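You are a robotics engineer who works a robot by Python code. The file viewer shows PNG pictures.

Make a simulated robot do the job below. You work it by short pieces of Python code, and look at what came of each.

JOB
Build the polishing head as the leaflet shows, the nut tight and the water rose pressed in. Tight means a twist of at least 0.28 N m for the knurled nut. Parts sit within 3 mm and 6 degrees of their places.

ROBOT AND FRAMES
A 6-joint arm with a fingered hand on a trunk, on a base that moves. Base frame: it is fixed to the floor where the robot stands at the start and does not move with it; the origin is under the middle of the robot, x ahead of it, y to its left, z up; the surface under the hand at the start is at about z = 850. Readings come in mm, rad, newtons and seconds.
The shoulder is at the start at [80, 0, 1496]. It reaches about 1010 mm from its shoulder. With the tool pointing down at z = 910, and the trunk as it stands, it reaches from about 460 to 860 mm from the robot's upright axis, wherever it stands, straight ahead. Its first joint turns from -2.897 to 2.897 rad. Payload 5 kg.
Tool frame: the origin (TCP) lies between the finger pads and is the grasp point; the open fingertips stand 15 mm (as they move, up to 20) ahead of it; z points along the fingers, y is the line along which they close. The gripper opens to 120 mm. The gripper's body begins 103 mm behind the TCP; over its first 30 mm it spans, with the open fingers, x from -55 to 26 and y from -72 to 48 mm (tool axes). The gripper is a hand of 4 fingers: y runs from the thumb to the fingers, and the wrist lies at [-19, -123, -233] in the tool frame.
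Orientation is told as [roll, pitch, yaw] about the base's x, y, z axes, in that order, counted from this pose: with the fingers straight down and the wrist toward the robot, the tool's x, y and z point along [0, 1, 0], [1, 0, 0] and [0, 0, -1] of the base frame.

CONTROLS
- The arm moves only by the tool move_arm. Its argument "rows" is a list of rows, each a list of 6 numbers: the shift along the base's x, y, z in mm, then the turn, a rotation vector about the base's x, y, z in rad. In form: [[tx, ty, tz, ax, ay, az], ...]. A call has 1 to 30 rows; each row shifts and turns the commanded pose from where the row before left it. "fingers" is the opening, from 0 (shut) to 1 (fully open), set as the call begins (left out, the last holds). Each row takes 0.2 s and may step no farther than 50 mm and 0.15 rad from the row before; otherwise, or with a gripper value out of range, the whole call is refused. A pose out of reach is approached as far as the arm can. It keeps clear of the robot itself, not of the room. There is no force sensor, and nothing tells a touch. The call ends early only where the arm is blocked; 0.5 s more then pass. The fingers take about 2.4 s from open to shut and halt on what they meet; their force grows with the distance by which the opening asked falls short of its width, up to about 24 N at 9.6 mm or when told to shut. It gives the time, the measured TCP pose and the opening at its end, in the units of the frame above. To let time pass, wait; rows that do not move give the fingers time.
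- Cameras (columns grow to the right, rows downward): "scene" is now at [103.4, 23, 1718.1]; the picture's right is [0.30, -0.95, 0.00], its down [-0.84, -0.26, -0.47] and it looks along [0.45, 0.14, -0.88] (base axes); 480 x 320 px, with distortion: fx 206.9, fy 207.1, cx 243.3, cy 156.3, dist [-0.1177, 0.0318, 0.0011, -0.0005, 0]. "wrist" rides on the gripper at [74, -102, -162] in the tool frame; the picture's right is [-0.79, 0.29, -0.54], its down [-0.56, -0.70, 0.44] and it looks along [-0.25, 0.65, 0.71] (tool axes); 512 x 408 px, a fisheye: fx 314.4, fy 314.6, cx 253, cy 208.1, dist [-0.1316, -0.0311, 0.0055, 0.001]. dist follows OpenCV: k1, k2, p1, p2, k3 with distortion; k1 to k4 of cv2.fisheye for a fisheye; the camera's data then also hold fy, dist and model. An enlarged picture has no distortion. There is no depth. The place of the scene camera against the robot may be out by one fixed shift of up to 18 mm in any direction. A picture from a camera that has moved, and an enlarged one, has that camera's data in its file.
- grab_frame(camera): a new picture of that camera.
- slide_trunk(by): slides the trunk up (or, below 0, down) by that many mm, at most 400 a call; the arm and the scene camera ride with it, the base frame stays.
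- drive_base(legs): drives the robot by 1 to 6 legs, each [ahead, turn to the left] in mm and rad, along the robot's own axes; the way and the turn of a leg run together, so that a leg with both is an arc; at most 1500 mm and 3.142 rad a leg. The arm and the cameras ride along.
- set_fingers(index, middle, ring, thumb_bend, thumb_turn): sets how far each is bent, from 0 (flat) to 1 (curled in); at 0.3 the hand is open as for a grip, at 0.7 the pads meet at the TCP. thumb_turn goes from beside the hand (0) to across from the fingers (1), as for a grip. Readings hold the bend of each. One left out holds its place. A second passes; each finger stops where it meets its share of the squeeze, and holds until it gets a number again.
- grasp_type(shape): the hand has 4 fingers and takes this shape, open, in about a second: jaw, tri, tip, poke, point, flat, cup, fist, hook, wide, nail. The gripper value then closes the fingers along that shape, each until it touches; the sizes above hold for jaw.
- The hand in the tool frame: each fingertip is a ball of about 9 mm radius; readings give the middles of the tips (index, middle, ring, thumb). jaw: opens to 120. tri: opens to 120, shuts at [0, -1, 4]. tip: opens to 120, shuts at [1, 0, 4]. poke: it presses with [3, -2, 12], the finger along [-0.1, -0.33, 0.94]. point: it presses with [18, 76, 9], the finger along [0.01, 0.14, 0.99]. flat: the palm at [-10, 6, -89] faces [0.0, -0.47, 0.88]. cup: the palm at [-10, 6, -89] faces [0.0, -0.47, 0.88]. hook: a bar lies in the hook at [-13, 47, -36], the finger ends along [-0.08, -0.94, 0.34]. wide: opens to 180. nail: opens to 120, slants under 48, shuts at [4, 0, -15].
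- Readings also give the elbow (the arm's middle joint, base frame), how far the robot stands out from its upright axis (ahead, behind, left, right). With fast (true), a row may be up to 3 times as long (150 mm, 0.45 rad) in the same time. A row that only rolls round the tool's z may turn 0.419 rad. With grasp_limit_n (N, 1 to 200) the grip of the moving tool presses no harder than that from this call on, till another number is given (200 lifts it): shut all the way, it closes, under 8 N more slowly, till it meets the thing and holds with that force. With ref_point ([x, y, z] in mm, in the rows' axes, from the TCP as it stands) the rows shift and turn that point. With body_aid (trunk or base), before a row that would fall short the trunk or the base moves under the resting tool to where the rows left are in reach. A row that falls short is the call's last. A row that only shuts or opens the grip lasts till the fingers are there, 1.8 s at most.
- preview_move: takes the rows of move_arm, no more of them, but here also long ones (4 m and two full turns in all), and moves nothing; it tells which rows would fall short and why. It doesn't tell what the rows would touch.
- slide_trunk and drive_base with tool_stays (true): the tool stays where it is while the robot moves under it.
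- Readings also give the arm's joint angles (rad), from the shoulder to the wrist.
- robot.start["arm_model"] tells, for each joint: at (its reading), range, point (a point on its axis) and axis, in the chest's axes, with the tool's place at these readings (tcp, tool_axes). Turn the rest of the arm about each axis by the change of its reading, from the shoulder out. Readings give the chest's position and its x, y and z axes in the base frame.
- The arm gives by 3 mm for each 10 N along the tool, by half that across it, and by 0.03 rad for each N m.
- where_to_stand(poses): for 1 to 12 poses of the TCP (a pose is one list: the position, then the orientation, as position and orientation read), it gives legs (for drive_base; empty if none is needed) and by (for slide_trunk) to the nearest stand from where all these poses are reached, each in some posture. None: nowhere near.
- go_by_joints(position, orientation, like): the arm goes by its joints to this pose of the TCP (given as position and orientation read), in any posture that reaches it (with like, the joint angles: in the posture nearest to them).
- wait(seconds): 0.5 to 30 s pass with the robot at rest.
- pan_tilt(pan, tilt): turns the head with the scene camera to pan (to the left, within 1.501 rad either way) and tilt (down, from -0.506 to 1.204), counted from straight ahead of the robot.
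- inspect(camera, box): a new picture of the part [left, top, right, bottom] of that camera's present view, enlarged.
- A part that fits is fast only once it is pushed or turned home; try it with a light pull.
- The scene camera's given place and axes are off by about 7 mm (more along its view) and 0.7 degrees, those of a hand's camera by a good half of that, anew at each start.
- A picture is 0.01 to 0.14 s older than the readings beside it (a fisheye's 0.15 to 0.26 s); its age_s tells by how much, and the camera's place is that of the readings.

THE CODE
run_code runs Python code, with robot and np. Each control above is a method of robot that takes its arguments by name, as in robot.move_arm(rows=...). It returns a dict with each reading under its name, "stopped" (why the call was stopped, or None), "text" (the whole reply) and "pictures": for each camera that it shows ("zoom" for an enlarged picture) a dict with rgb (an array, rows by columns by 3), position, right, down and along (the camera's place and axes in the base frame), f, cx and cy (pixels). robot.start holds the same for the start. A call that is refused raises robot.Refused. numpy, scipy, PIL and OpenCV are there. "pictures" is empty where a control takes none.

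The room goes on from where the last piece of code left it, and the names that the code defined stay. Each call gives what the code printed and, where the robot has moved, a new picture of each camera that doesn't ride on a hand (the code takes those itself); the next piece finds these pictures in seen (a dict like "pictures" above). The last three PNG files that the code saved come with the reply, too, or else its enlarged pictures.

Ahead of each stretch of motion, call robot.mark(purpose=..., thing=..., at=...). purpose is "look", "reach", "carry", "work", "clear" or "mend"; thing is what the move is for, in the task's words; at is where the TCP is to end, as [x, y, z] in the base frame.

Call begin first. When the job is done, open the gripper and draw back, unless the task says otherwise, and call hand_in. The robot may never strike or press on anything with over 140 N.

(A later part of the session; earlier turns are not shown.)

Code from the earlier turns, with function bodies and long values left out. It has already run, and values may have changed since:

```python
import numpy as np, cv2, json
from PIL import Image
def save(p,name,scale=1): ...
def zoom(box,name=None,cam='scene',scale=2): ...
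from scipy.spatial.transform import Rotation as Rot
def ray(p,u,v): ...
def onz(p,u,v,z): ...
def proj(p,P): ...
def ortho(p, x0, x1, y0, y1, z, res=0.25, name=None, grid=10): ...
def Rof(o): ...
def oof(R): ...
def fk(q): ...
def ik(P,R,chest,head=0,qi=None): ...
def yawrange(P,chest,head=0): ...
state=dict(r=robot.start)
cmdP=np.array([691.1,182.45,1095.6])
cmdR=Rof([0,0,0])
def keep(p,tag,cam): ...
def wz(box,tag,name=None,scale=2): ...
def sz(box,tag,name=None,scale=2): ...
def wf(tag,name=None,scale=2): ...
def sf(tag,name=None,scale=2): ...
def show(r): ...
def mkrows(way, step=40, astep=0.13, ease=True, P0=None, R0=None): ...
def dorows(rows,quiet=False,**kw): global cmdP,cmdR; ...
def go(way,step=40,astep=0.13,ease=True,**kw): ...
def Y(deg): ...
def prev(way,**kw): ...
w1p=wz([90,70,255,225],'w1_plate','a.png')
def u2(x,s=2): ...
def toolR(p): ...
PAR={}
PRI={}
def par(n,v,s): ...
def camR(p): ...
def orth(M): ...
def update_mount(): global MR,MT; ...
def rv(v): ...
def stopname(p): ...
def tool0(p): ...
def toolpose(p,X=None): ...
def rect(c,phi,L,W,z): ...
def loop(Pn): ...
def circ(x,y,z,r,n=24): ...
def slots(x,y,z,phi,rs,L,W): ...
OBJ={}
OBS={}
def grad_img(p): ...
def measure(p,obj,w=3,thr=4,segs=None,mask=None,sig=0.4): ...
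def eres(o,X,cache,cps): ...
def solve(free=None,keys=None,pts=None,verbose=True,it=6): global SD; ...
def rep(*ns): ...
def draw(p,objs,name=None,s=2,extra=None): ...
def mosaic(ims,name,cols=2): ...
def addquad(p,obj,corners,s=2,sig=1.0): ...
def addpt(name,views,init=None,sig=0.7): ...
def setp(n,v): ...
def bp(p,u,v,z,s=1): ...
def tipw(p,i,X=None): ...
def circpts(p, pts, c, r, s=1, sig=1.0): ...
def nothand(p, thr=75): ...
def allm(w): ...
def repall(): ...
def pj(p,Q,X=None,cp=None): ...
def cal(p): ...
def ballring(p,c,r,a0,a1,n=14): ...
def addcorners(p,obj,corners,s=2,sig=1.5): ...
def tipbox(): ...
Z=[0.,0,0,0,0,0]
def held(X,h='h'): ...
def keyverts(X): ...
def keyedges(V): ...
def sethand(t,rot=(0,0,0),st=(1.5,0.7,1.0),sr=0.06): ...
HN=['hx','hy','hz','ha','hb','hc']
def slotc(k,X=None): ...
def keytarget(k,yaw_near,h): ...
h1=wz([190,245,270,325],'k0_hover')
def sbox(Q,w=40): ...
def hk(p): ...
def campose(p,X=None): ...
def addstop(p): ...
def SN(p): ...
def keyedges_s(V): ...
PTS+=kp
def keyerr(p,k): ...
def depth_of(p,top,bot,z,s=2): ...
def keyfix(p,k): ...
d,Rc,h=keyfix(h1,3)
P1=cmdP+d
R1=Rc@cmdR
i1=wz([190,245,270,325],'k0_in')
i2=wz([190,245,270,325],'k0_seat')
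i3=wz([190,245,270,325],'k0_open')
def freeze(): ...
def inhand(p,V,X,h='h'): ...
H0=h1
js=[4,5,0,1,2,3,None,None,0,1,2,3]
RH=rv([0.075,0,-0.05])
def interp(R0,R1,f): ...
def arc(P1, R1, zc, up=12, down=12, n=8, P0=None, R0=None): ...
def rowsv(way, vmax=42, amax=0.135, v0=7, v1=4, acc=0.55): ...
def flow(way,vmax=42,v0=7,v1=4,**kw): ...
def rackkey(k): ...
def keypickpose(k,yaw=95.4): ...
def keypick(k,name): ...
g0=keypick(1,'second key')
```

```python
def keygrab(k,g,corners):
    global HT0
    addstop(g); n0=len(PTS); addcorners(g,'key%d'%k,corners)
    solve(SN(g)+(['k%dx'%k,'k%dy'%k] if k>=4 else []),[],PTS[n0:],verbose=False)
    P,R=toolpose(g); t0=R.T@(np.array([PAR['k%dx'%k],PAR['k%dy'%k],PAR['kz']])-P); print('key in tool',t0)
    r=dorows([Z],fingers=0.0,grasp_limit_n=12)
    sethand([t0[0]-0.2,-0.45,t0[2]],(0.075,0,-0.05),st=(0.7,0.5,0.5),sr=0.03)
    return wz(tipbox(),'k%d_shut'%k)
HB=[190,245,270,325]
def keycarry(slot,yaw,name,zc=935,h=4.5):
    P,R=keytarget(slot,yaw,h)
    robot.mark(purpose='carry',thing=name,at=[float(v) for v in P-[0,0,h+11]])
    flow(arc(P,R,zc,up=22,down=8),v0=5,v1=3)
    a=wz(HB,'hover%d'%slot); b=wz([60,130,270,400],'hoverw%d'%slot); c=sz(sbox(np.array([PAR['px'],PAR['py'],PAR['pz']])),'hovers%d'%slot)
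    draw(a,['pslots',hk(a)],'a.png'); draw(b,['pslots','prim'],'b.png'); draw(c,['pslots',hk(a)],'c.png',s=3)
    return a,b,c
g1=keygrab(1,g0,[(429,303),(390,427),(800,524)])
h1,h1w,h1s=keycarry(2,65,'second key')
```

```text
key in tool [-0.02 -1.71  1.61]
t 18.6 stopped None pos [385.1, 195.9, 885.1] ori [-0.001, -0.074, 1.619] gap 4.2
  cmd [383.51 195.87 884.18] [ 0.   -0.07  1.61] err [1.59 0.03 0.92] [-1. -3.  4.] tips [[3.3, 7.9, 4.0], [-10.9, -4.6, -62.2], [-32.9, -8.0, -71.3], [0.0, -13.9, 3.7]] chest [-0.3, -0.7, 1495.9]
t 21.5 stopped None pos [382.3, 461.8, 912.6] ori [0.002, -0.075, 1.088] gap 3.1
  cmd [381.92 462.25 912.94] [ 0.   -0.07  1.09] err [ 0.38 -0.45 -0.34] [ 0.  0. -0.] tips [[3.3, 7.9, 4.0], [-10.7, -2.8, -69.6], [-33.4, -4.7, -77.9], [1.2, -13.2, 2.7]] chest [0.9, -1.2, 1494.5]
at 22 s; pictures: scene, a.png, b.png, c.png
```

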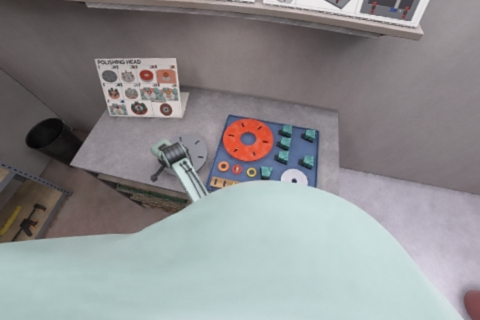

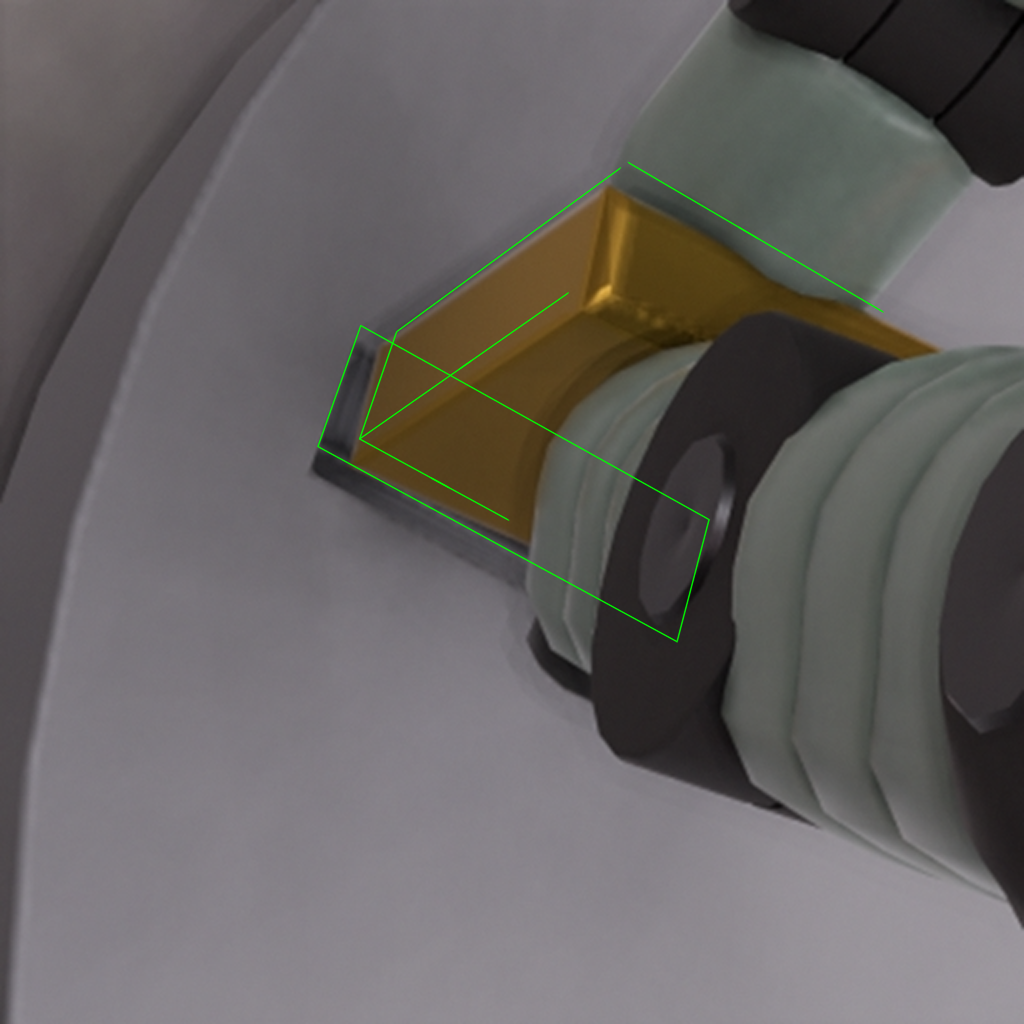

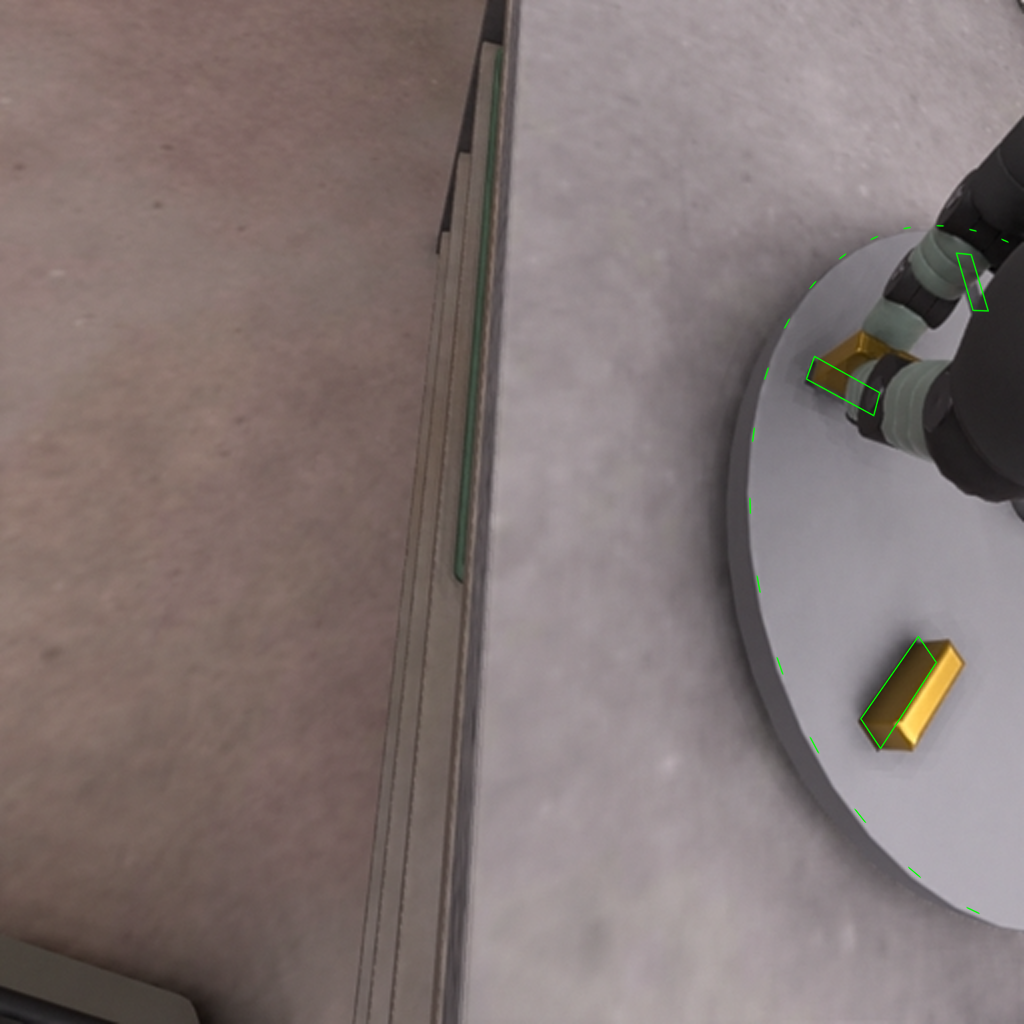

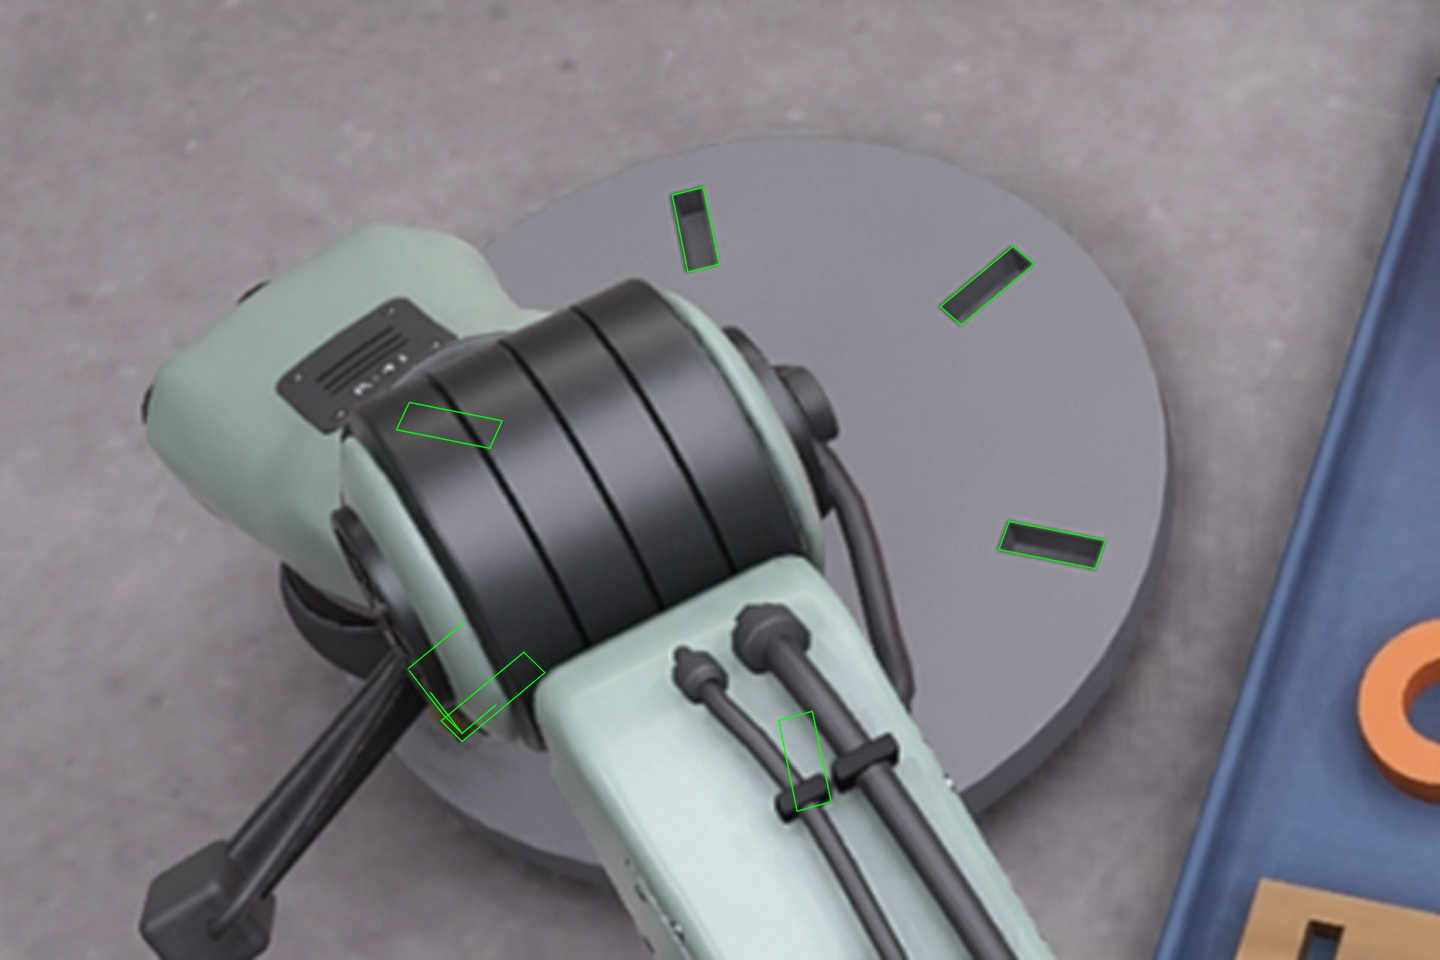

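```python
def slotvis(p,k):
    # the slot's two corners at the camera's end, and its near long edge
    S=OBJ['pslots'](PAR)[4*k:4*k+4,0]; P,R=toolpose(p); L=(S-P)@R
    o=np.argsort(-L[:,0]); a,b=(o[0],o[1]) if L[o[0],1]>L[o[1],1] else (o[1],o[0])
    c=o[2] if L[o[2],1]<L[o[3],1] else o[3]
    return 4*k+a,4*k+b,4*k+c
def hoverfit(a,b,k,kc,sc,rimsegs=None,extra=[],ekeys=[]):
    addstop(a); ia,ib,ic=slotvis(a,k)
    def se(X):
        S=OBJ['pslots'](X)[:,0]
        return np.array([[S[ia],S[ib]],[S[ib],S[ib]+0.28*(S[ic]-S[ib])],[S[ib]+0.22*(S[ic]-S[ib]),S[ib]+0.5*(S[ic]-S[ib])]])
    nm='sv%d'%a['i']; OBJ[nm]=se
    sp=[(a,lambda X,j=j: OBJ['pslots'](X)[j,0],u2(uv),1.2) for j,uv in zip((ia,ib),sc) if uv is not None]
    kp=[(a,lambda X,j=j: inhand(a,keyverts(X),X)[j],u2(uv),1.5) for j,uv in enumerate(kc) if uv is not None]
    OBJ['hkn']=lambda X: keyedges(inhand(a,keyverts(X),X))
    fr=HN+SN(a)+extra
    solve(fr,[],sp+kp,verbose=False)
    measure(a,'hkn',2.5,thr=2); measure(a,nm,2.5,thr=2); measure(b,'prim',3,thr=2,mask=nothand(b),segs=rimsegs,sig=0.6)
    ks=[(a['i'],'hkn'),(a['i'],nm),(b['i'],'prim')]+ekeys
    solve(fr,ks,sp+kp); rep(*HN); rep(*SN(a))
    d,Rc,h=keyfix(a,k); print('shift',d,'h',h)
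    mosaic([draw(a,['hkn',nm],s=1.5),draw(b,['prim','pslots'],s=1.5)],'a.png')
    del OBS[(a['i'],'hkn')]; PTS.extend(sp)
    return d,Rc,h
par('hy',-1.9,0.7)
d,Rc,h=hoverfit(h1,h1w,2,[(609,185),(583,311),(380,347),(351,461)],[(357,343),(311,468)])
```

```text
hover2/hkn:34,0.24 hover2/sv40:5,0.11 hoverw2/prim:14,0.22
pts [[-1.5, 0.9], [-0.1, -0.8], [0.6, 2.2], [-0.2, -0.7], [1.1, 1.2], [0.3, 1.0]]
hx=0.01(0.16)  hy=-1.70(0.27)  hz=1.50(0.42)  ha=0.0520(0.0030)  hb=0.0007(0.0028)  hc=-0.1277(0.0039)
s21.5x=0.15(0.16)  s21.5y=1.01(0.11)  s21.5z=0.74(0.29)  s21.5a=0.0003(0.0015)  s21.5b=0.0001(0.0016)  s21.5c=0.0003(0.0013)
bottom-slot: along -0.20 across 0.19 height 3.93 | lean along 0.003 across 0.025 yaw 0.078
shift [ 0.34  0.83 -0.03] h 3.934462587978942
at 22 s; pictures: a.png
```

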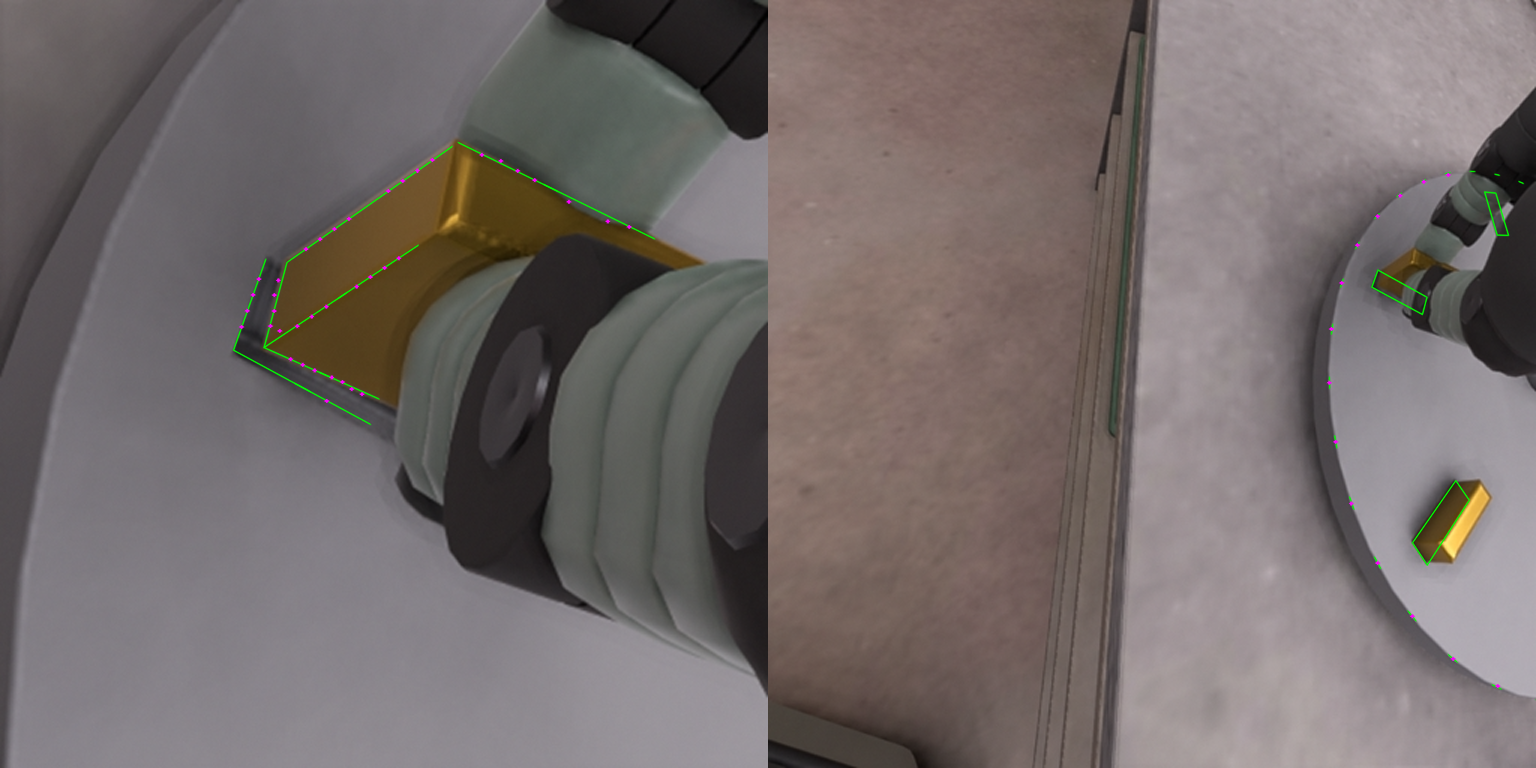

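```python
def keyenter(d,Rc,h,depth=3.0):
    P1=cmdP+d; R1=Rc@cmdR; dz=max(0,h-2.6)
    rows=mkrows([(P1-[0,0,dz],R1)],astep=0.05,ease=False)
    rest=h-dz+depth
    r=dorows(rows+[[0,0,-rest/8,0,0,0]]*2+[[0,0,-rest/4,0,0,0]]*3)
    p=wz(HB,'enter'); draw(p,[hk(p)],'a.png'); return p
i1=keyenter(d,Rc,h)
```

```text
t 23.1 stopped None pos [382.7, 462.1, 907.4] ori [0.002, -0.054, 1.013] gap 3.1
  cmd [382.26 463.08 905.97] [ 0.   -0.05  1.01] err [ 0.44 -0.98  1.43] [ 3. -2.  3.] tips [[3.3, 7.9, 4.0], [-10.7, -2.8, -69.6], [-33.4, -4.7, -77.9], [1.2, -13.2, 2.7]] chest [-0.1, -0.4, 1495.4]
at 23 s; pictures: scene, a.png
```

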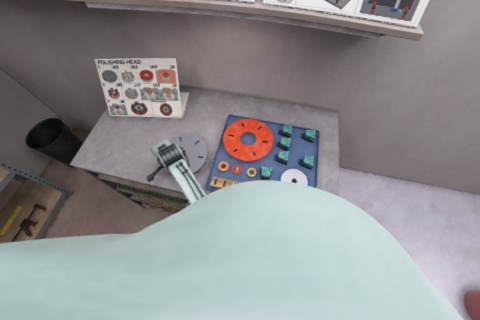

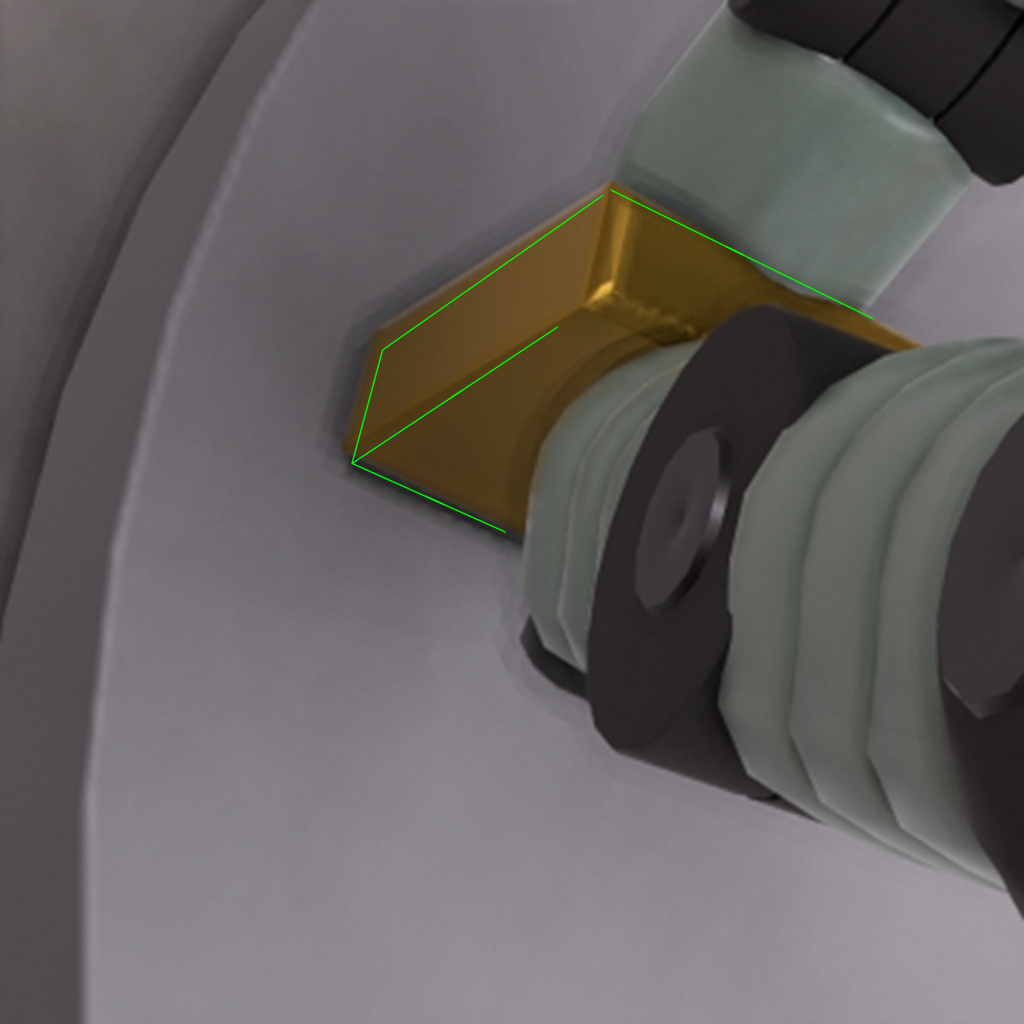

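```python
i1w=wz([150,190,300,408],'enterw'); i1z=wz([200,262,240,302],'enterz')
addstop(i1)
for n in 'xyz': PRI['h'+n]=(PAR['h'+n],0.5)
for n in 'abc': PRI['h'+n]=(PAR['h'+n],0.05)
kp=[(i1,lambda X,j=j: inhand(i1,keyverts(X),X)[j],u2(uv),1.5) for j,uv in enumerate([(611,181),(586,306),(373,335),(342,447)])]
OBJ['hkn']=lambda X: keyedges(inhand(i1,keyverts(X),X))
solve(HN,[],kp,verbose=False); measure(i1,'hkn',2.5,thr=2); measure(i1w,'prim',5,thr=2,mask=nothand(i1w),sig=0.6)
solve(HN+SN(i1),[(i1['i'],'hkn'),(i1w['i'],'prim')],kp); rep(*HN); rep(*SN(i1)); keyerr(i1,2)
draw(i1z,['pslots'],'a.png'); draw(i1w,['pslots','prim'],'b.png'); 
Image.fromarray(np.clip(cv2.resize(i1z['rgb'],None,fx=2,fy=2,interpolation=cv2.INTER_CUBIC).astype(float)*2.0-40,0,255).astype(np.uint8)).save('c.png')
```

```text
enter/hkn:32,0.16 enterw/prim:9,0.15
pts [[1.1, 1.5], [-0.9, -0.8], [0.2, 0.8], [-0.3, 1.5]]
hx=0.17(0.14)  hy=-1.74(0.25)  hz=1.41(0.39)  ha=0.0472(0.0028)  hb=0.0320(0.0025)  hc=-0.1203(0.0038)
s23.1x=-0.17(0.17)  s23.1y=0.86(0.19)  s23.1z=0.32(0.38)  s23.1a=0.0004(0.0016)  s23.1b=0.0000(0.0016)  s23.1c=0.0008(0.0015)
bottom-slot: along 1.06 across -0.33 height -0.54 | lean along -0.029 across 0.010 yaw -0.004
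at 23 s; pictures: a.png, b.png, c.png
```

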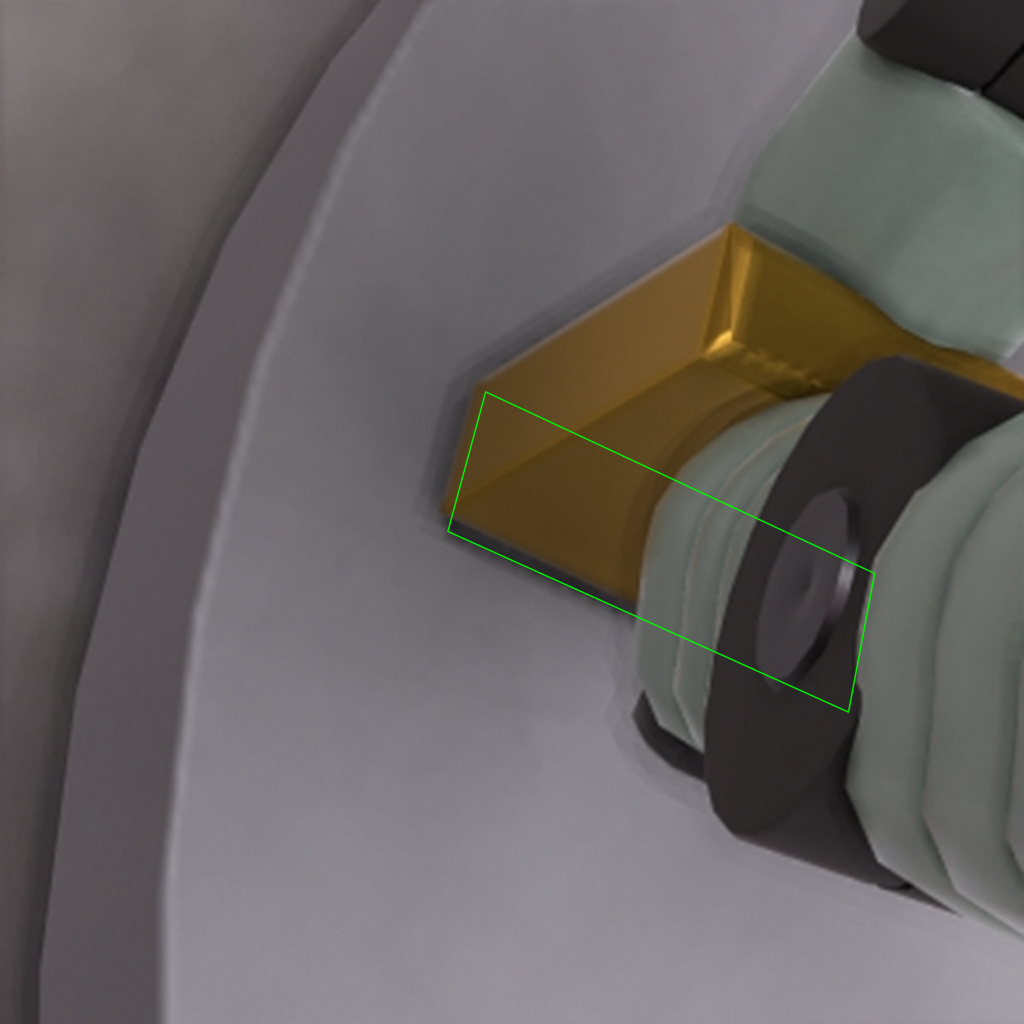

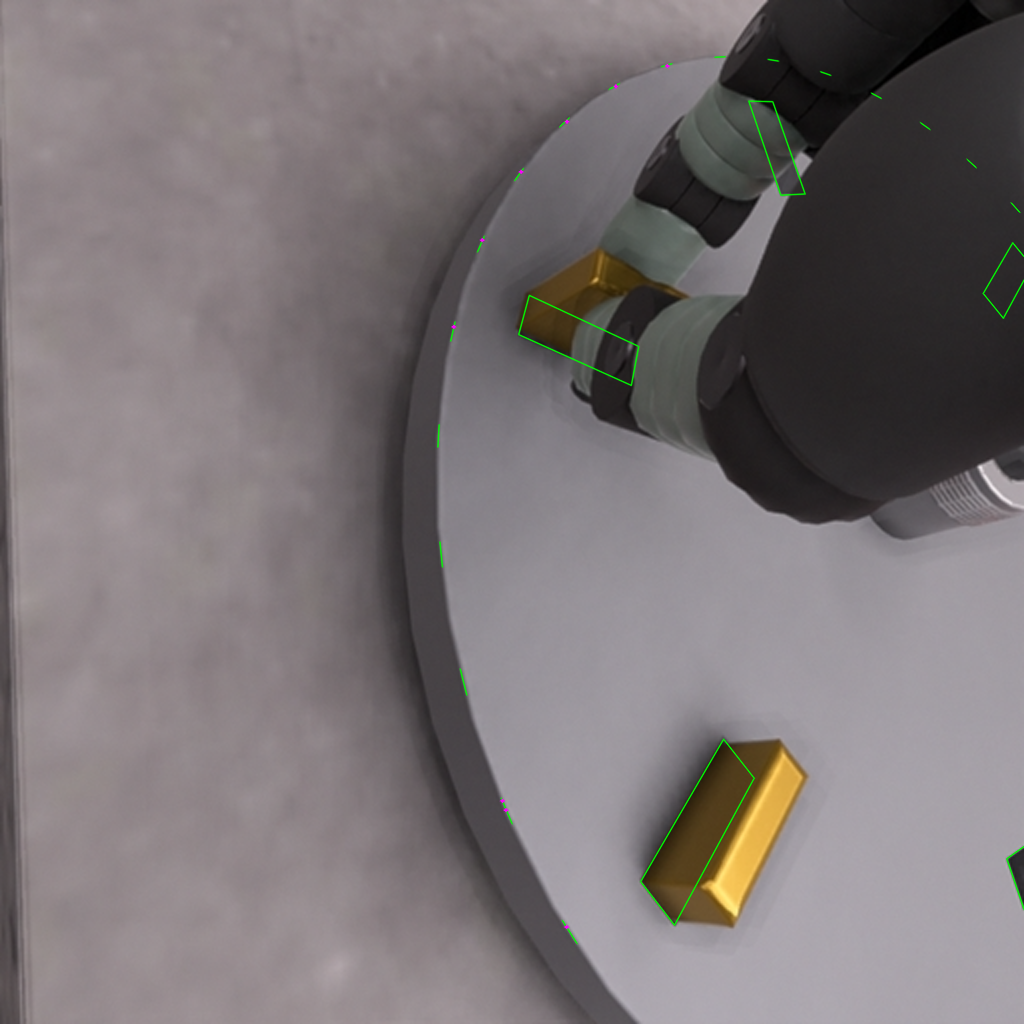

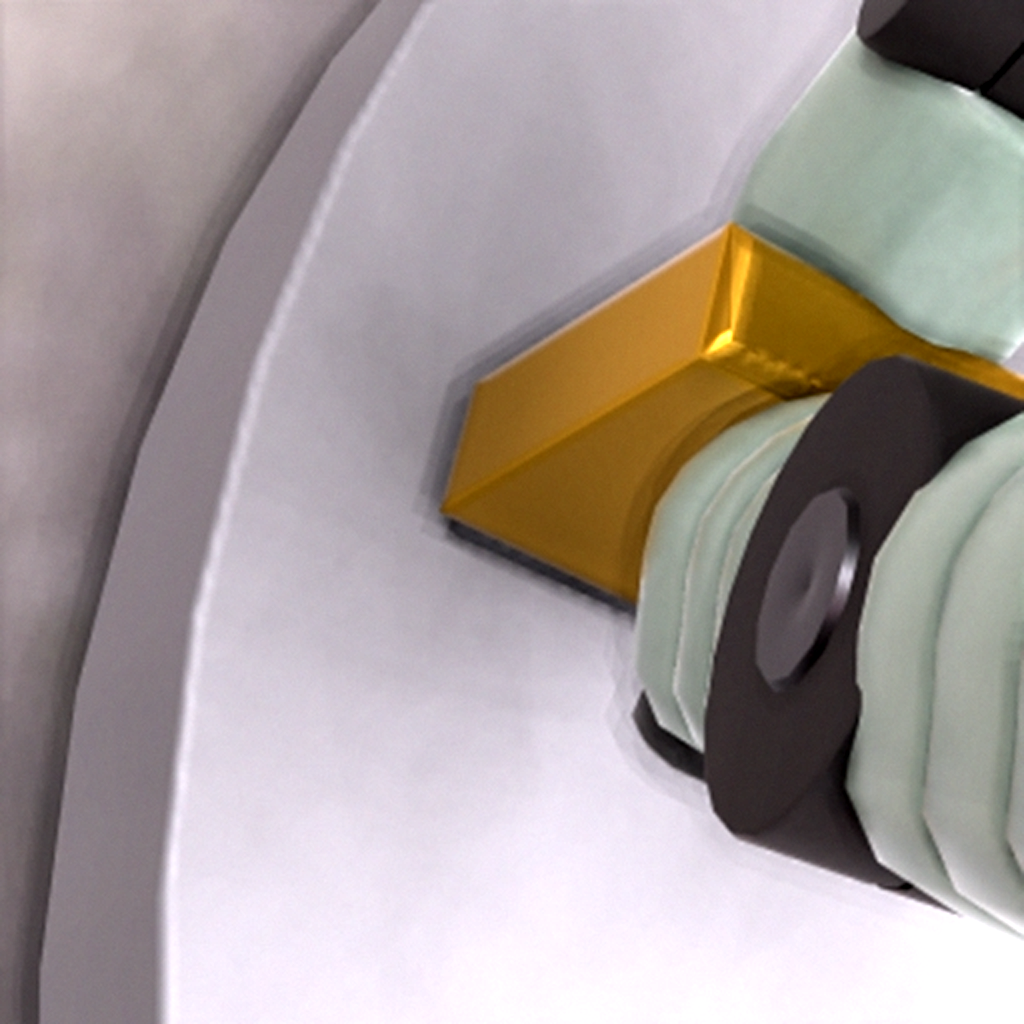

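```python
robot.mark(purpose='carry',thing='second key',at=[382.5,462.5,897])
d,Rc,h=keyfix(i1,2); print(d)
c,a=slotc(2); v=np.array([-np.sin(a),np.cos(a),0]); d=d+0.1*v
P1=cmdP+d+[0,0,3.0]; R1=Rc@cmdR
r=dorows([[0,0,2.6,0,0,0]]+mkrows([(P1,R1)],P0=cmdP+[0,0,2.6],ease=False)+[[0,0,-0.6,0,0,0]]*2+[[0,0,-1.0,0,0,0]]*2)
i1=wz(HB,'enter'); draw(i1,[hk(i1)],'a.png')
```

```text
bottom-slot: along 1.06 across -0.33 height -0.54 | lean along -0.029 across 0.010 yaw -0.004
[ 0.19 -0.14  0.01]
t 24.5 stopped None pos [382.3, 462.5, 907.7] ori [-0.025, -0.045, 1.014] gap 4.4
  cmd [382.41 462.85 905.78] [-0.03 -0.04  1.01] err [-0.11 -0.35  1.92] [ 3.  2. -1.] tips [[3.3, 7.9, 4.0], [-10.7, -2.8, -69.6], [-33.4, -4.7, -77.9], [2.2, -12.4, 3.4]] chest [-0.4, -0.6, 1495.4]
at 24 s; pictures: scene, a.png
```

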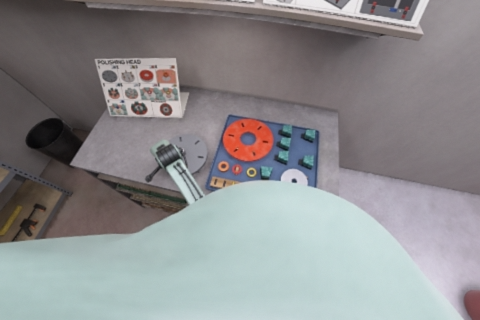

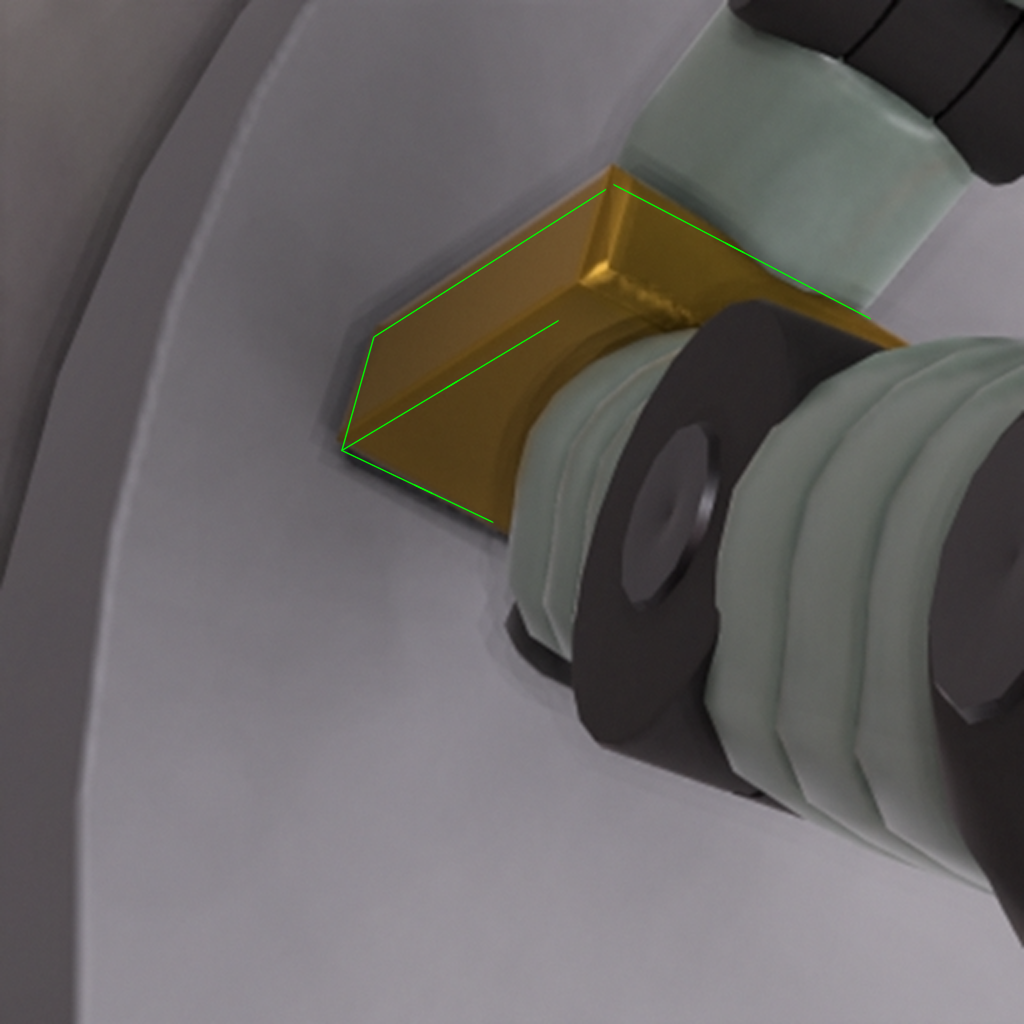

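```python
c,a=slotc(2); u=np.array([np.cos(a),np.sin(a),0]); v=np.array([-np.sin(a),np.cos(a),0])
s=-0.9*u+0.35*v
r=dorows([[0,0,2.5,0,0,0],[0,0,2.0,0,0,0],[s[0],s[1],0,0,0,0]])
h1=wz(HB,'hover'); h1w=wz([150,190,300,408],'hoverw')
def boost(p,name,s=2,g=2.0,o=40):
    Image.fromarray(np.clip(cv2.resize(p['rgb'],None,fx=s,fy=s,interpolation=cv2.INTER_CUBIC).astype(float)*g-o,0,255).astype(np.uint8)).save(name)
boost(h1,'a.png')
```

```text
t 25.2 stopped None pos [381.1, 461.8, 909.9] ori [-0.025, -0.041, 1.011] gap 4.4
  cmd [383.08 462.15 910.28] [-0.03 -0.04  1.01] err [-1.98 -0.35 -0.38] [-1.  4. -4.] tips [[3.3, 7.9, 4.0], [-10.7, -2.8, -69.6], [-33.4, -4.7, -77.9], [2.2, -12.4, 3.4]] chest [0.0, -0.0, 1495.2]
at 25 s; pictures: scene, a.png
```

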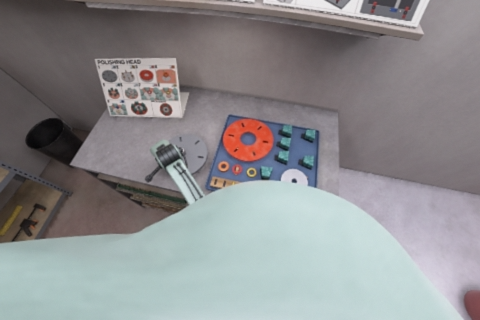

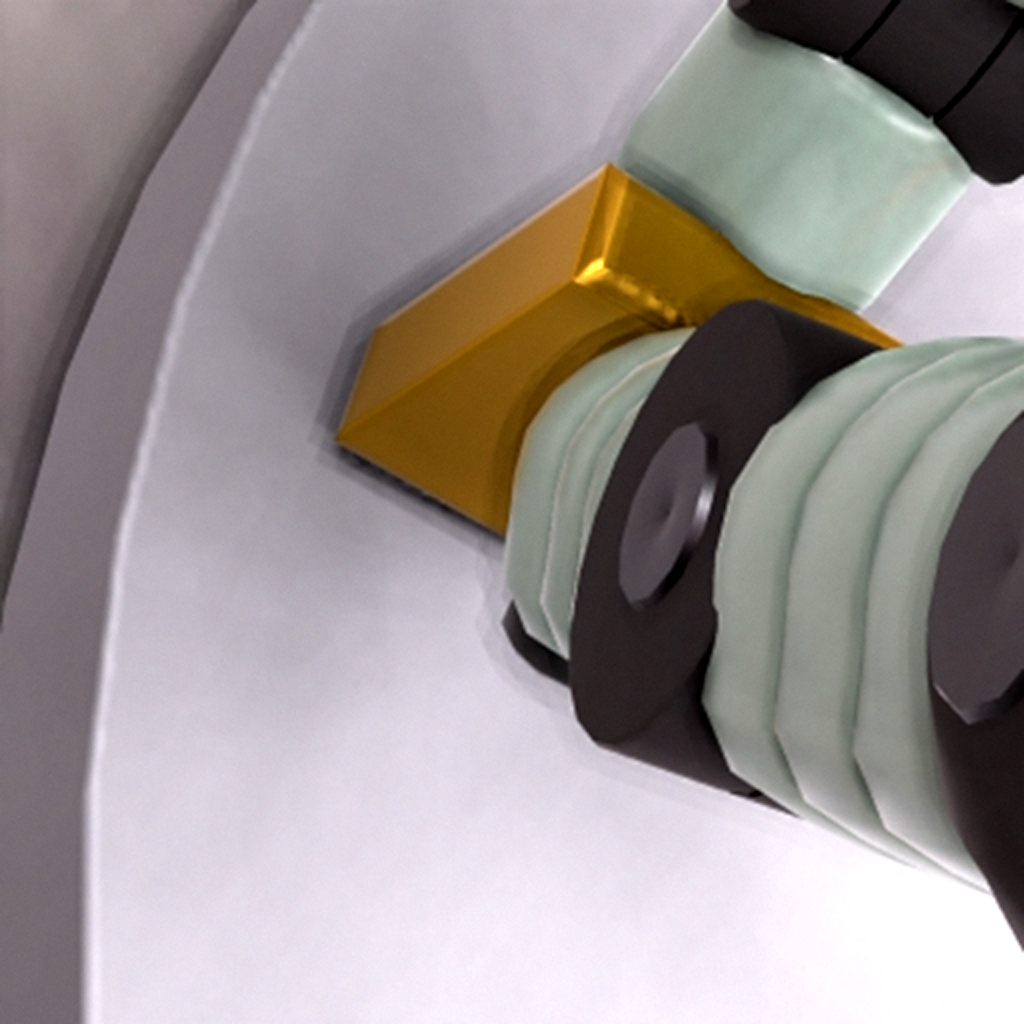

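```python
r=robot.inspect(camera='wrist',box=HB); print(r['text']); print(r['pictures']['zoom']['position'],r['pictures']['zoom']['age_s'],h1['position'],h1['age_s'])
boost(r['pictures']['zoom'],'a.png')
```

```text
5.63 times; it has an f, cx and cy of its own
[ 259.3  410.8 1064.4] 0.181 [ 259.3  410.8 1064.4] 0.181
at 25 s; pictures: a.png
```

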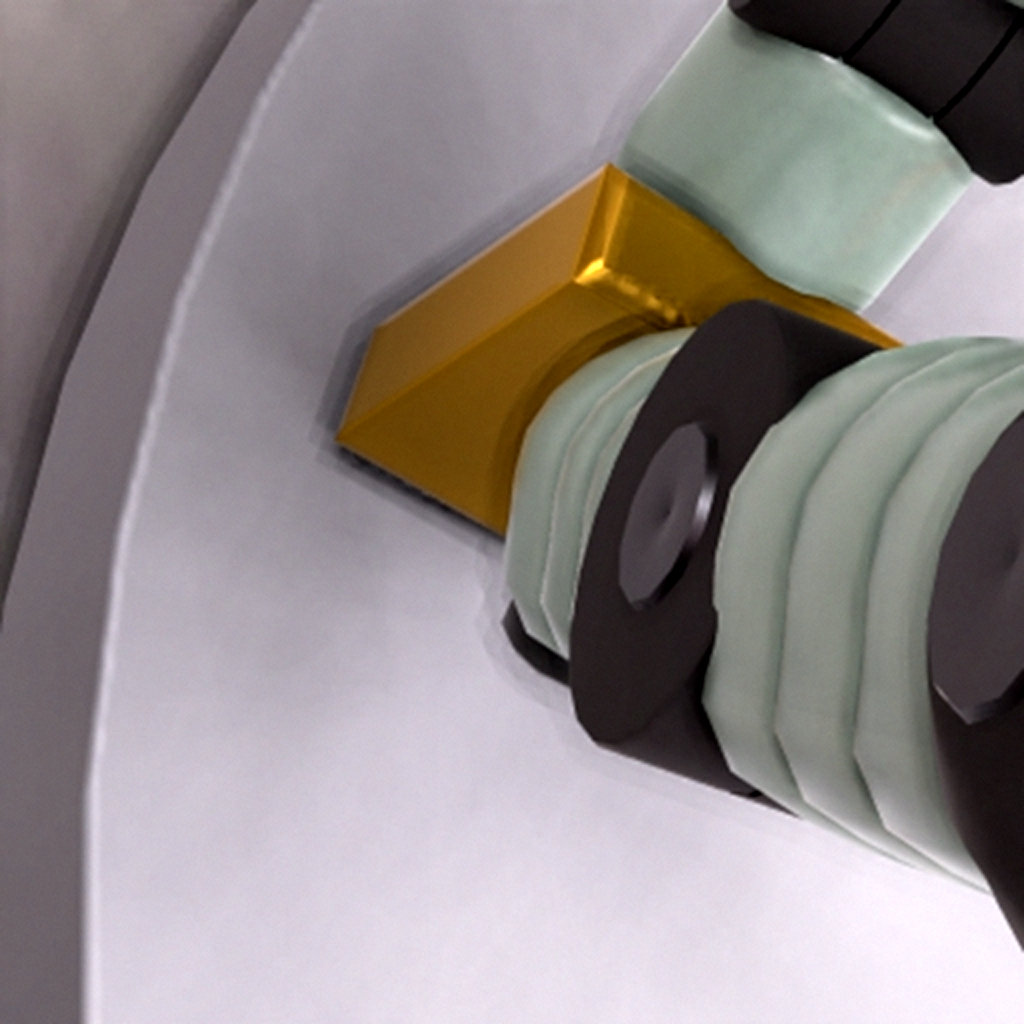

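```python
def settle(s=0.5):
    r=robot.wait(seconds=s); state['r']=r; show(r); return r
settle()
h1=wz(HB,'hover'); h1w=wz([150,190,300,408],'hoverw')
boost(h1,'a.png')
```

```text
t 25.7 stopped None pos [381.2, 461.8, 909.9] ori [-0.025, -0.041, 1.011] gap 4.4
  cmd [383.08 462.15 910.28] [-0.03 -0.04  1.01] err [-1.88 -0.35 -0.38] [-1.  4. -4.] tips [[3.3, 7.9, 4.0], [-10.7, -2.8, -69.6], [-33.4, -4.7, -77.9], [2.2, -12.4, 3.4]] chest [0.0, 0.1, 1495.3]
at 26 s; pictures: scene, a.png
```

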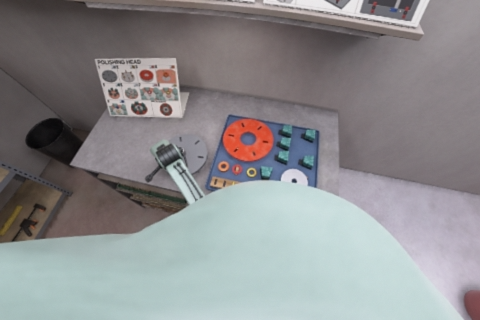

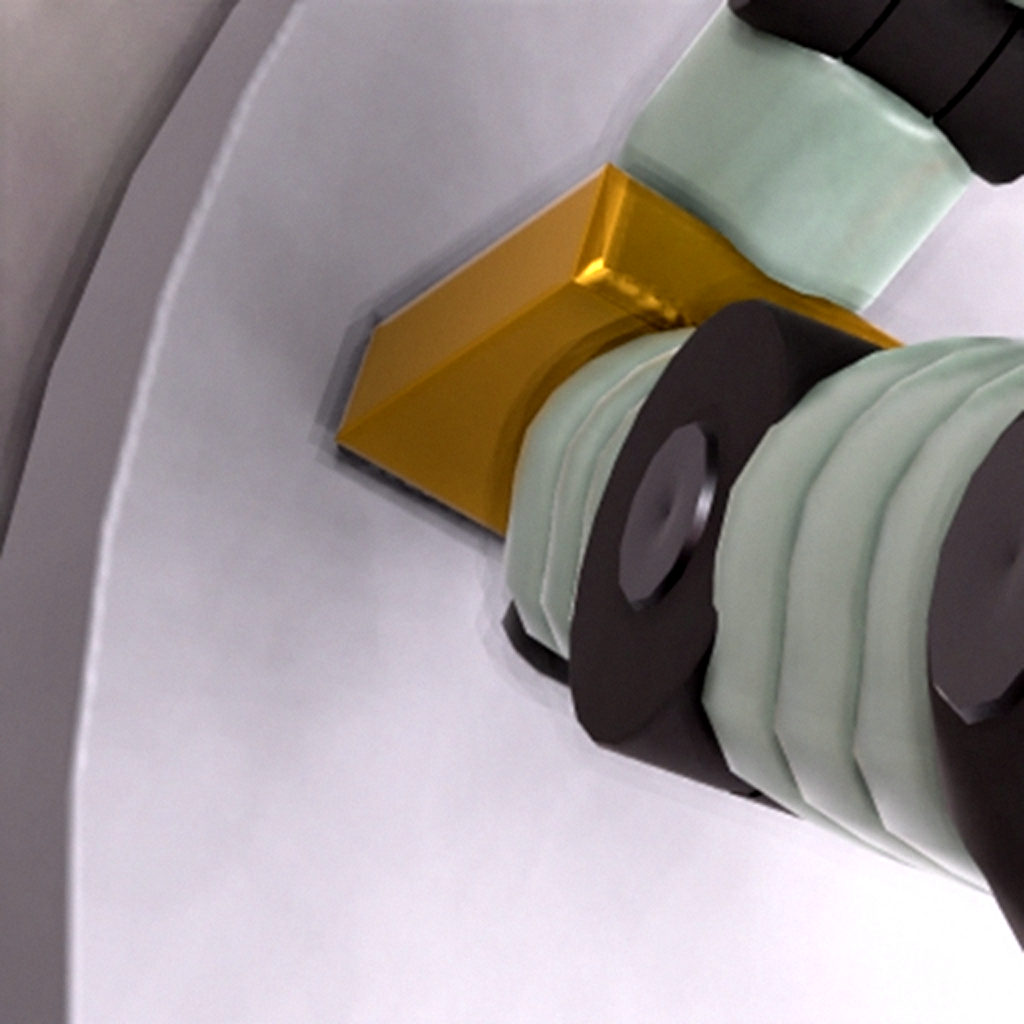

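```python
def nothand(p,thr=48):
    im=p['rgb'].astype(int); m=(im.max(2)<thr).astype(np.uint8)
    m=cv2.morphologyEx(m,cv2.MORPH_OPEN,np.ones((15,15),np.uint8))
    return cv2.dilate(m,np.ones((15,15),np.uint8))==0
def loosen(st=0.6,sr=0.06):
    for n in 'xyz': PRI['h'+n]=(PAR['h'+n],st)
    for n in 'abc': PRI['h'+n]=(PAR['h'+n],sr)
loosen(); addstop(h1)
measure(h1w,'prim',9,thr=2,mask=nothand(h1w),sig=0.6); solve(SN(h1),[(h1w['i'],'prim')],[])
d,Rc,h=hoverfit(h1,h1w,2,[(610,162),(575,280),(376,327),(336,440)],[None,None])
Image.fromarray(np.clip(cv2.resize(h1['rgb'][150:290,140:280],None,fx=7,fy=7,interpolation=cv2.INTER_CUBIC).astype(float)*2.5-60,0,255).astype(np.uint8)).save('b.png')
print(pj(h1,OBJ['pslots'](PAR)[8:12,0])*2)
```

```text
hoverw/prim:12,0.12
hover/hkn:29,0.35 hover/sv49:4,0.67 hoverw/prim:11,0.19
pts [[0.5, 2.1], [0.2, -0.2], [-1.0, 1.8], [-0.1, -0.8]]
hx=0.68(0.17)  hy=-1.43(0.30)  hz=1.69(0.46)  ha=0.0710(0.0034)  hb=0.0175(0.0026)  hc=-0.0473(0.0040)
s25.7x=0.08(0.19)  s25.7y=1.00(0.19)  s25.7z=0.49(0.32)  s25.7a=0.0005(0.0015)  s25.7b=-0.0001(0.0016)  s25.7c=0.0010(0.0015)
bottom-slot: along 0.97 across 1.57 height 1.48 | lean along 0.005 across -0.030 yaw -0.078
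shift [1.21 0.28 0.05] h 1.4797711325777527
[[333.85 449.71]
 [696.46 618.64]
 [722.17 491.36]
 [369.94 321.35]]
at 26 s; pictures: a.png, b.png
```

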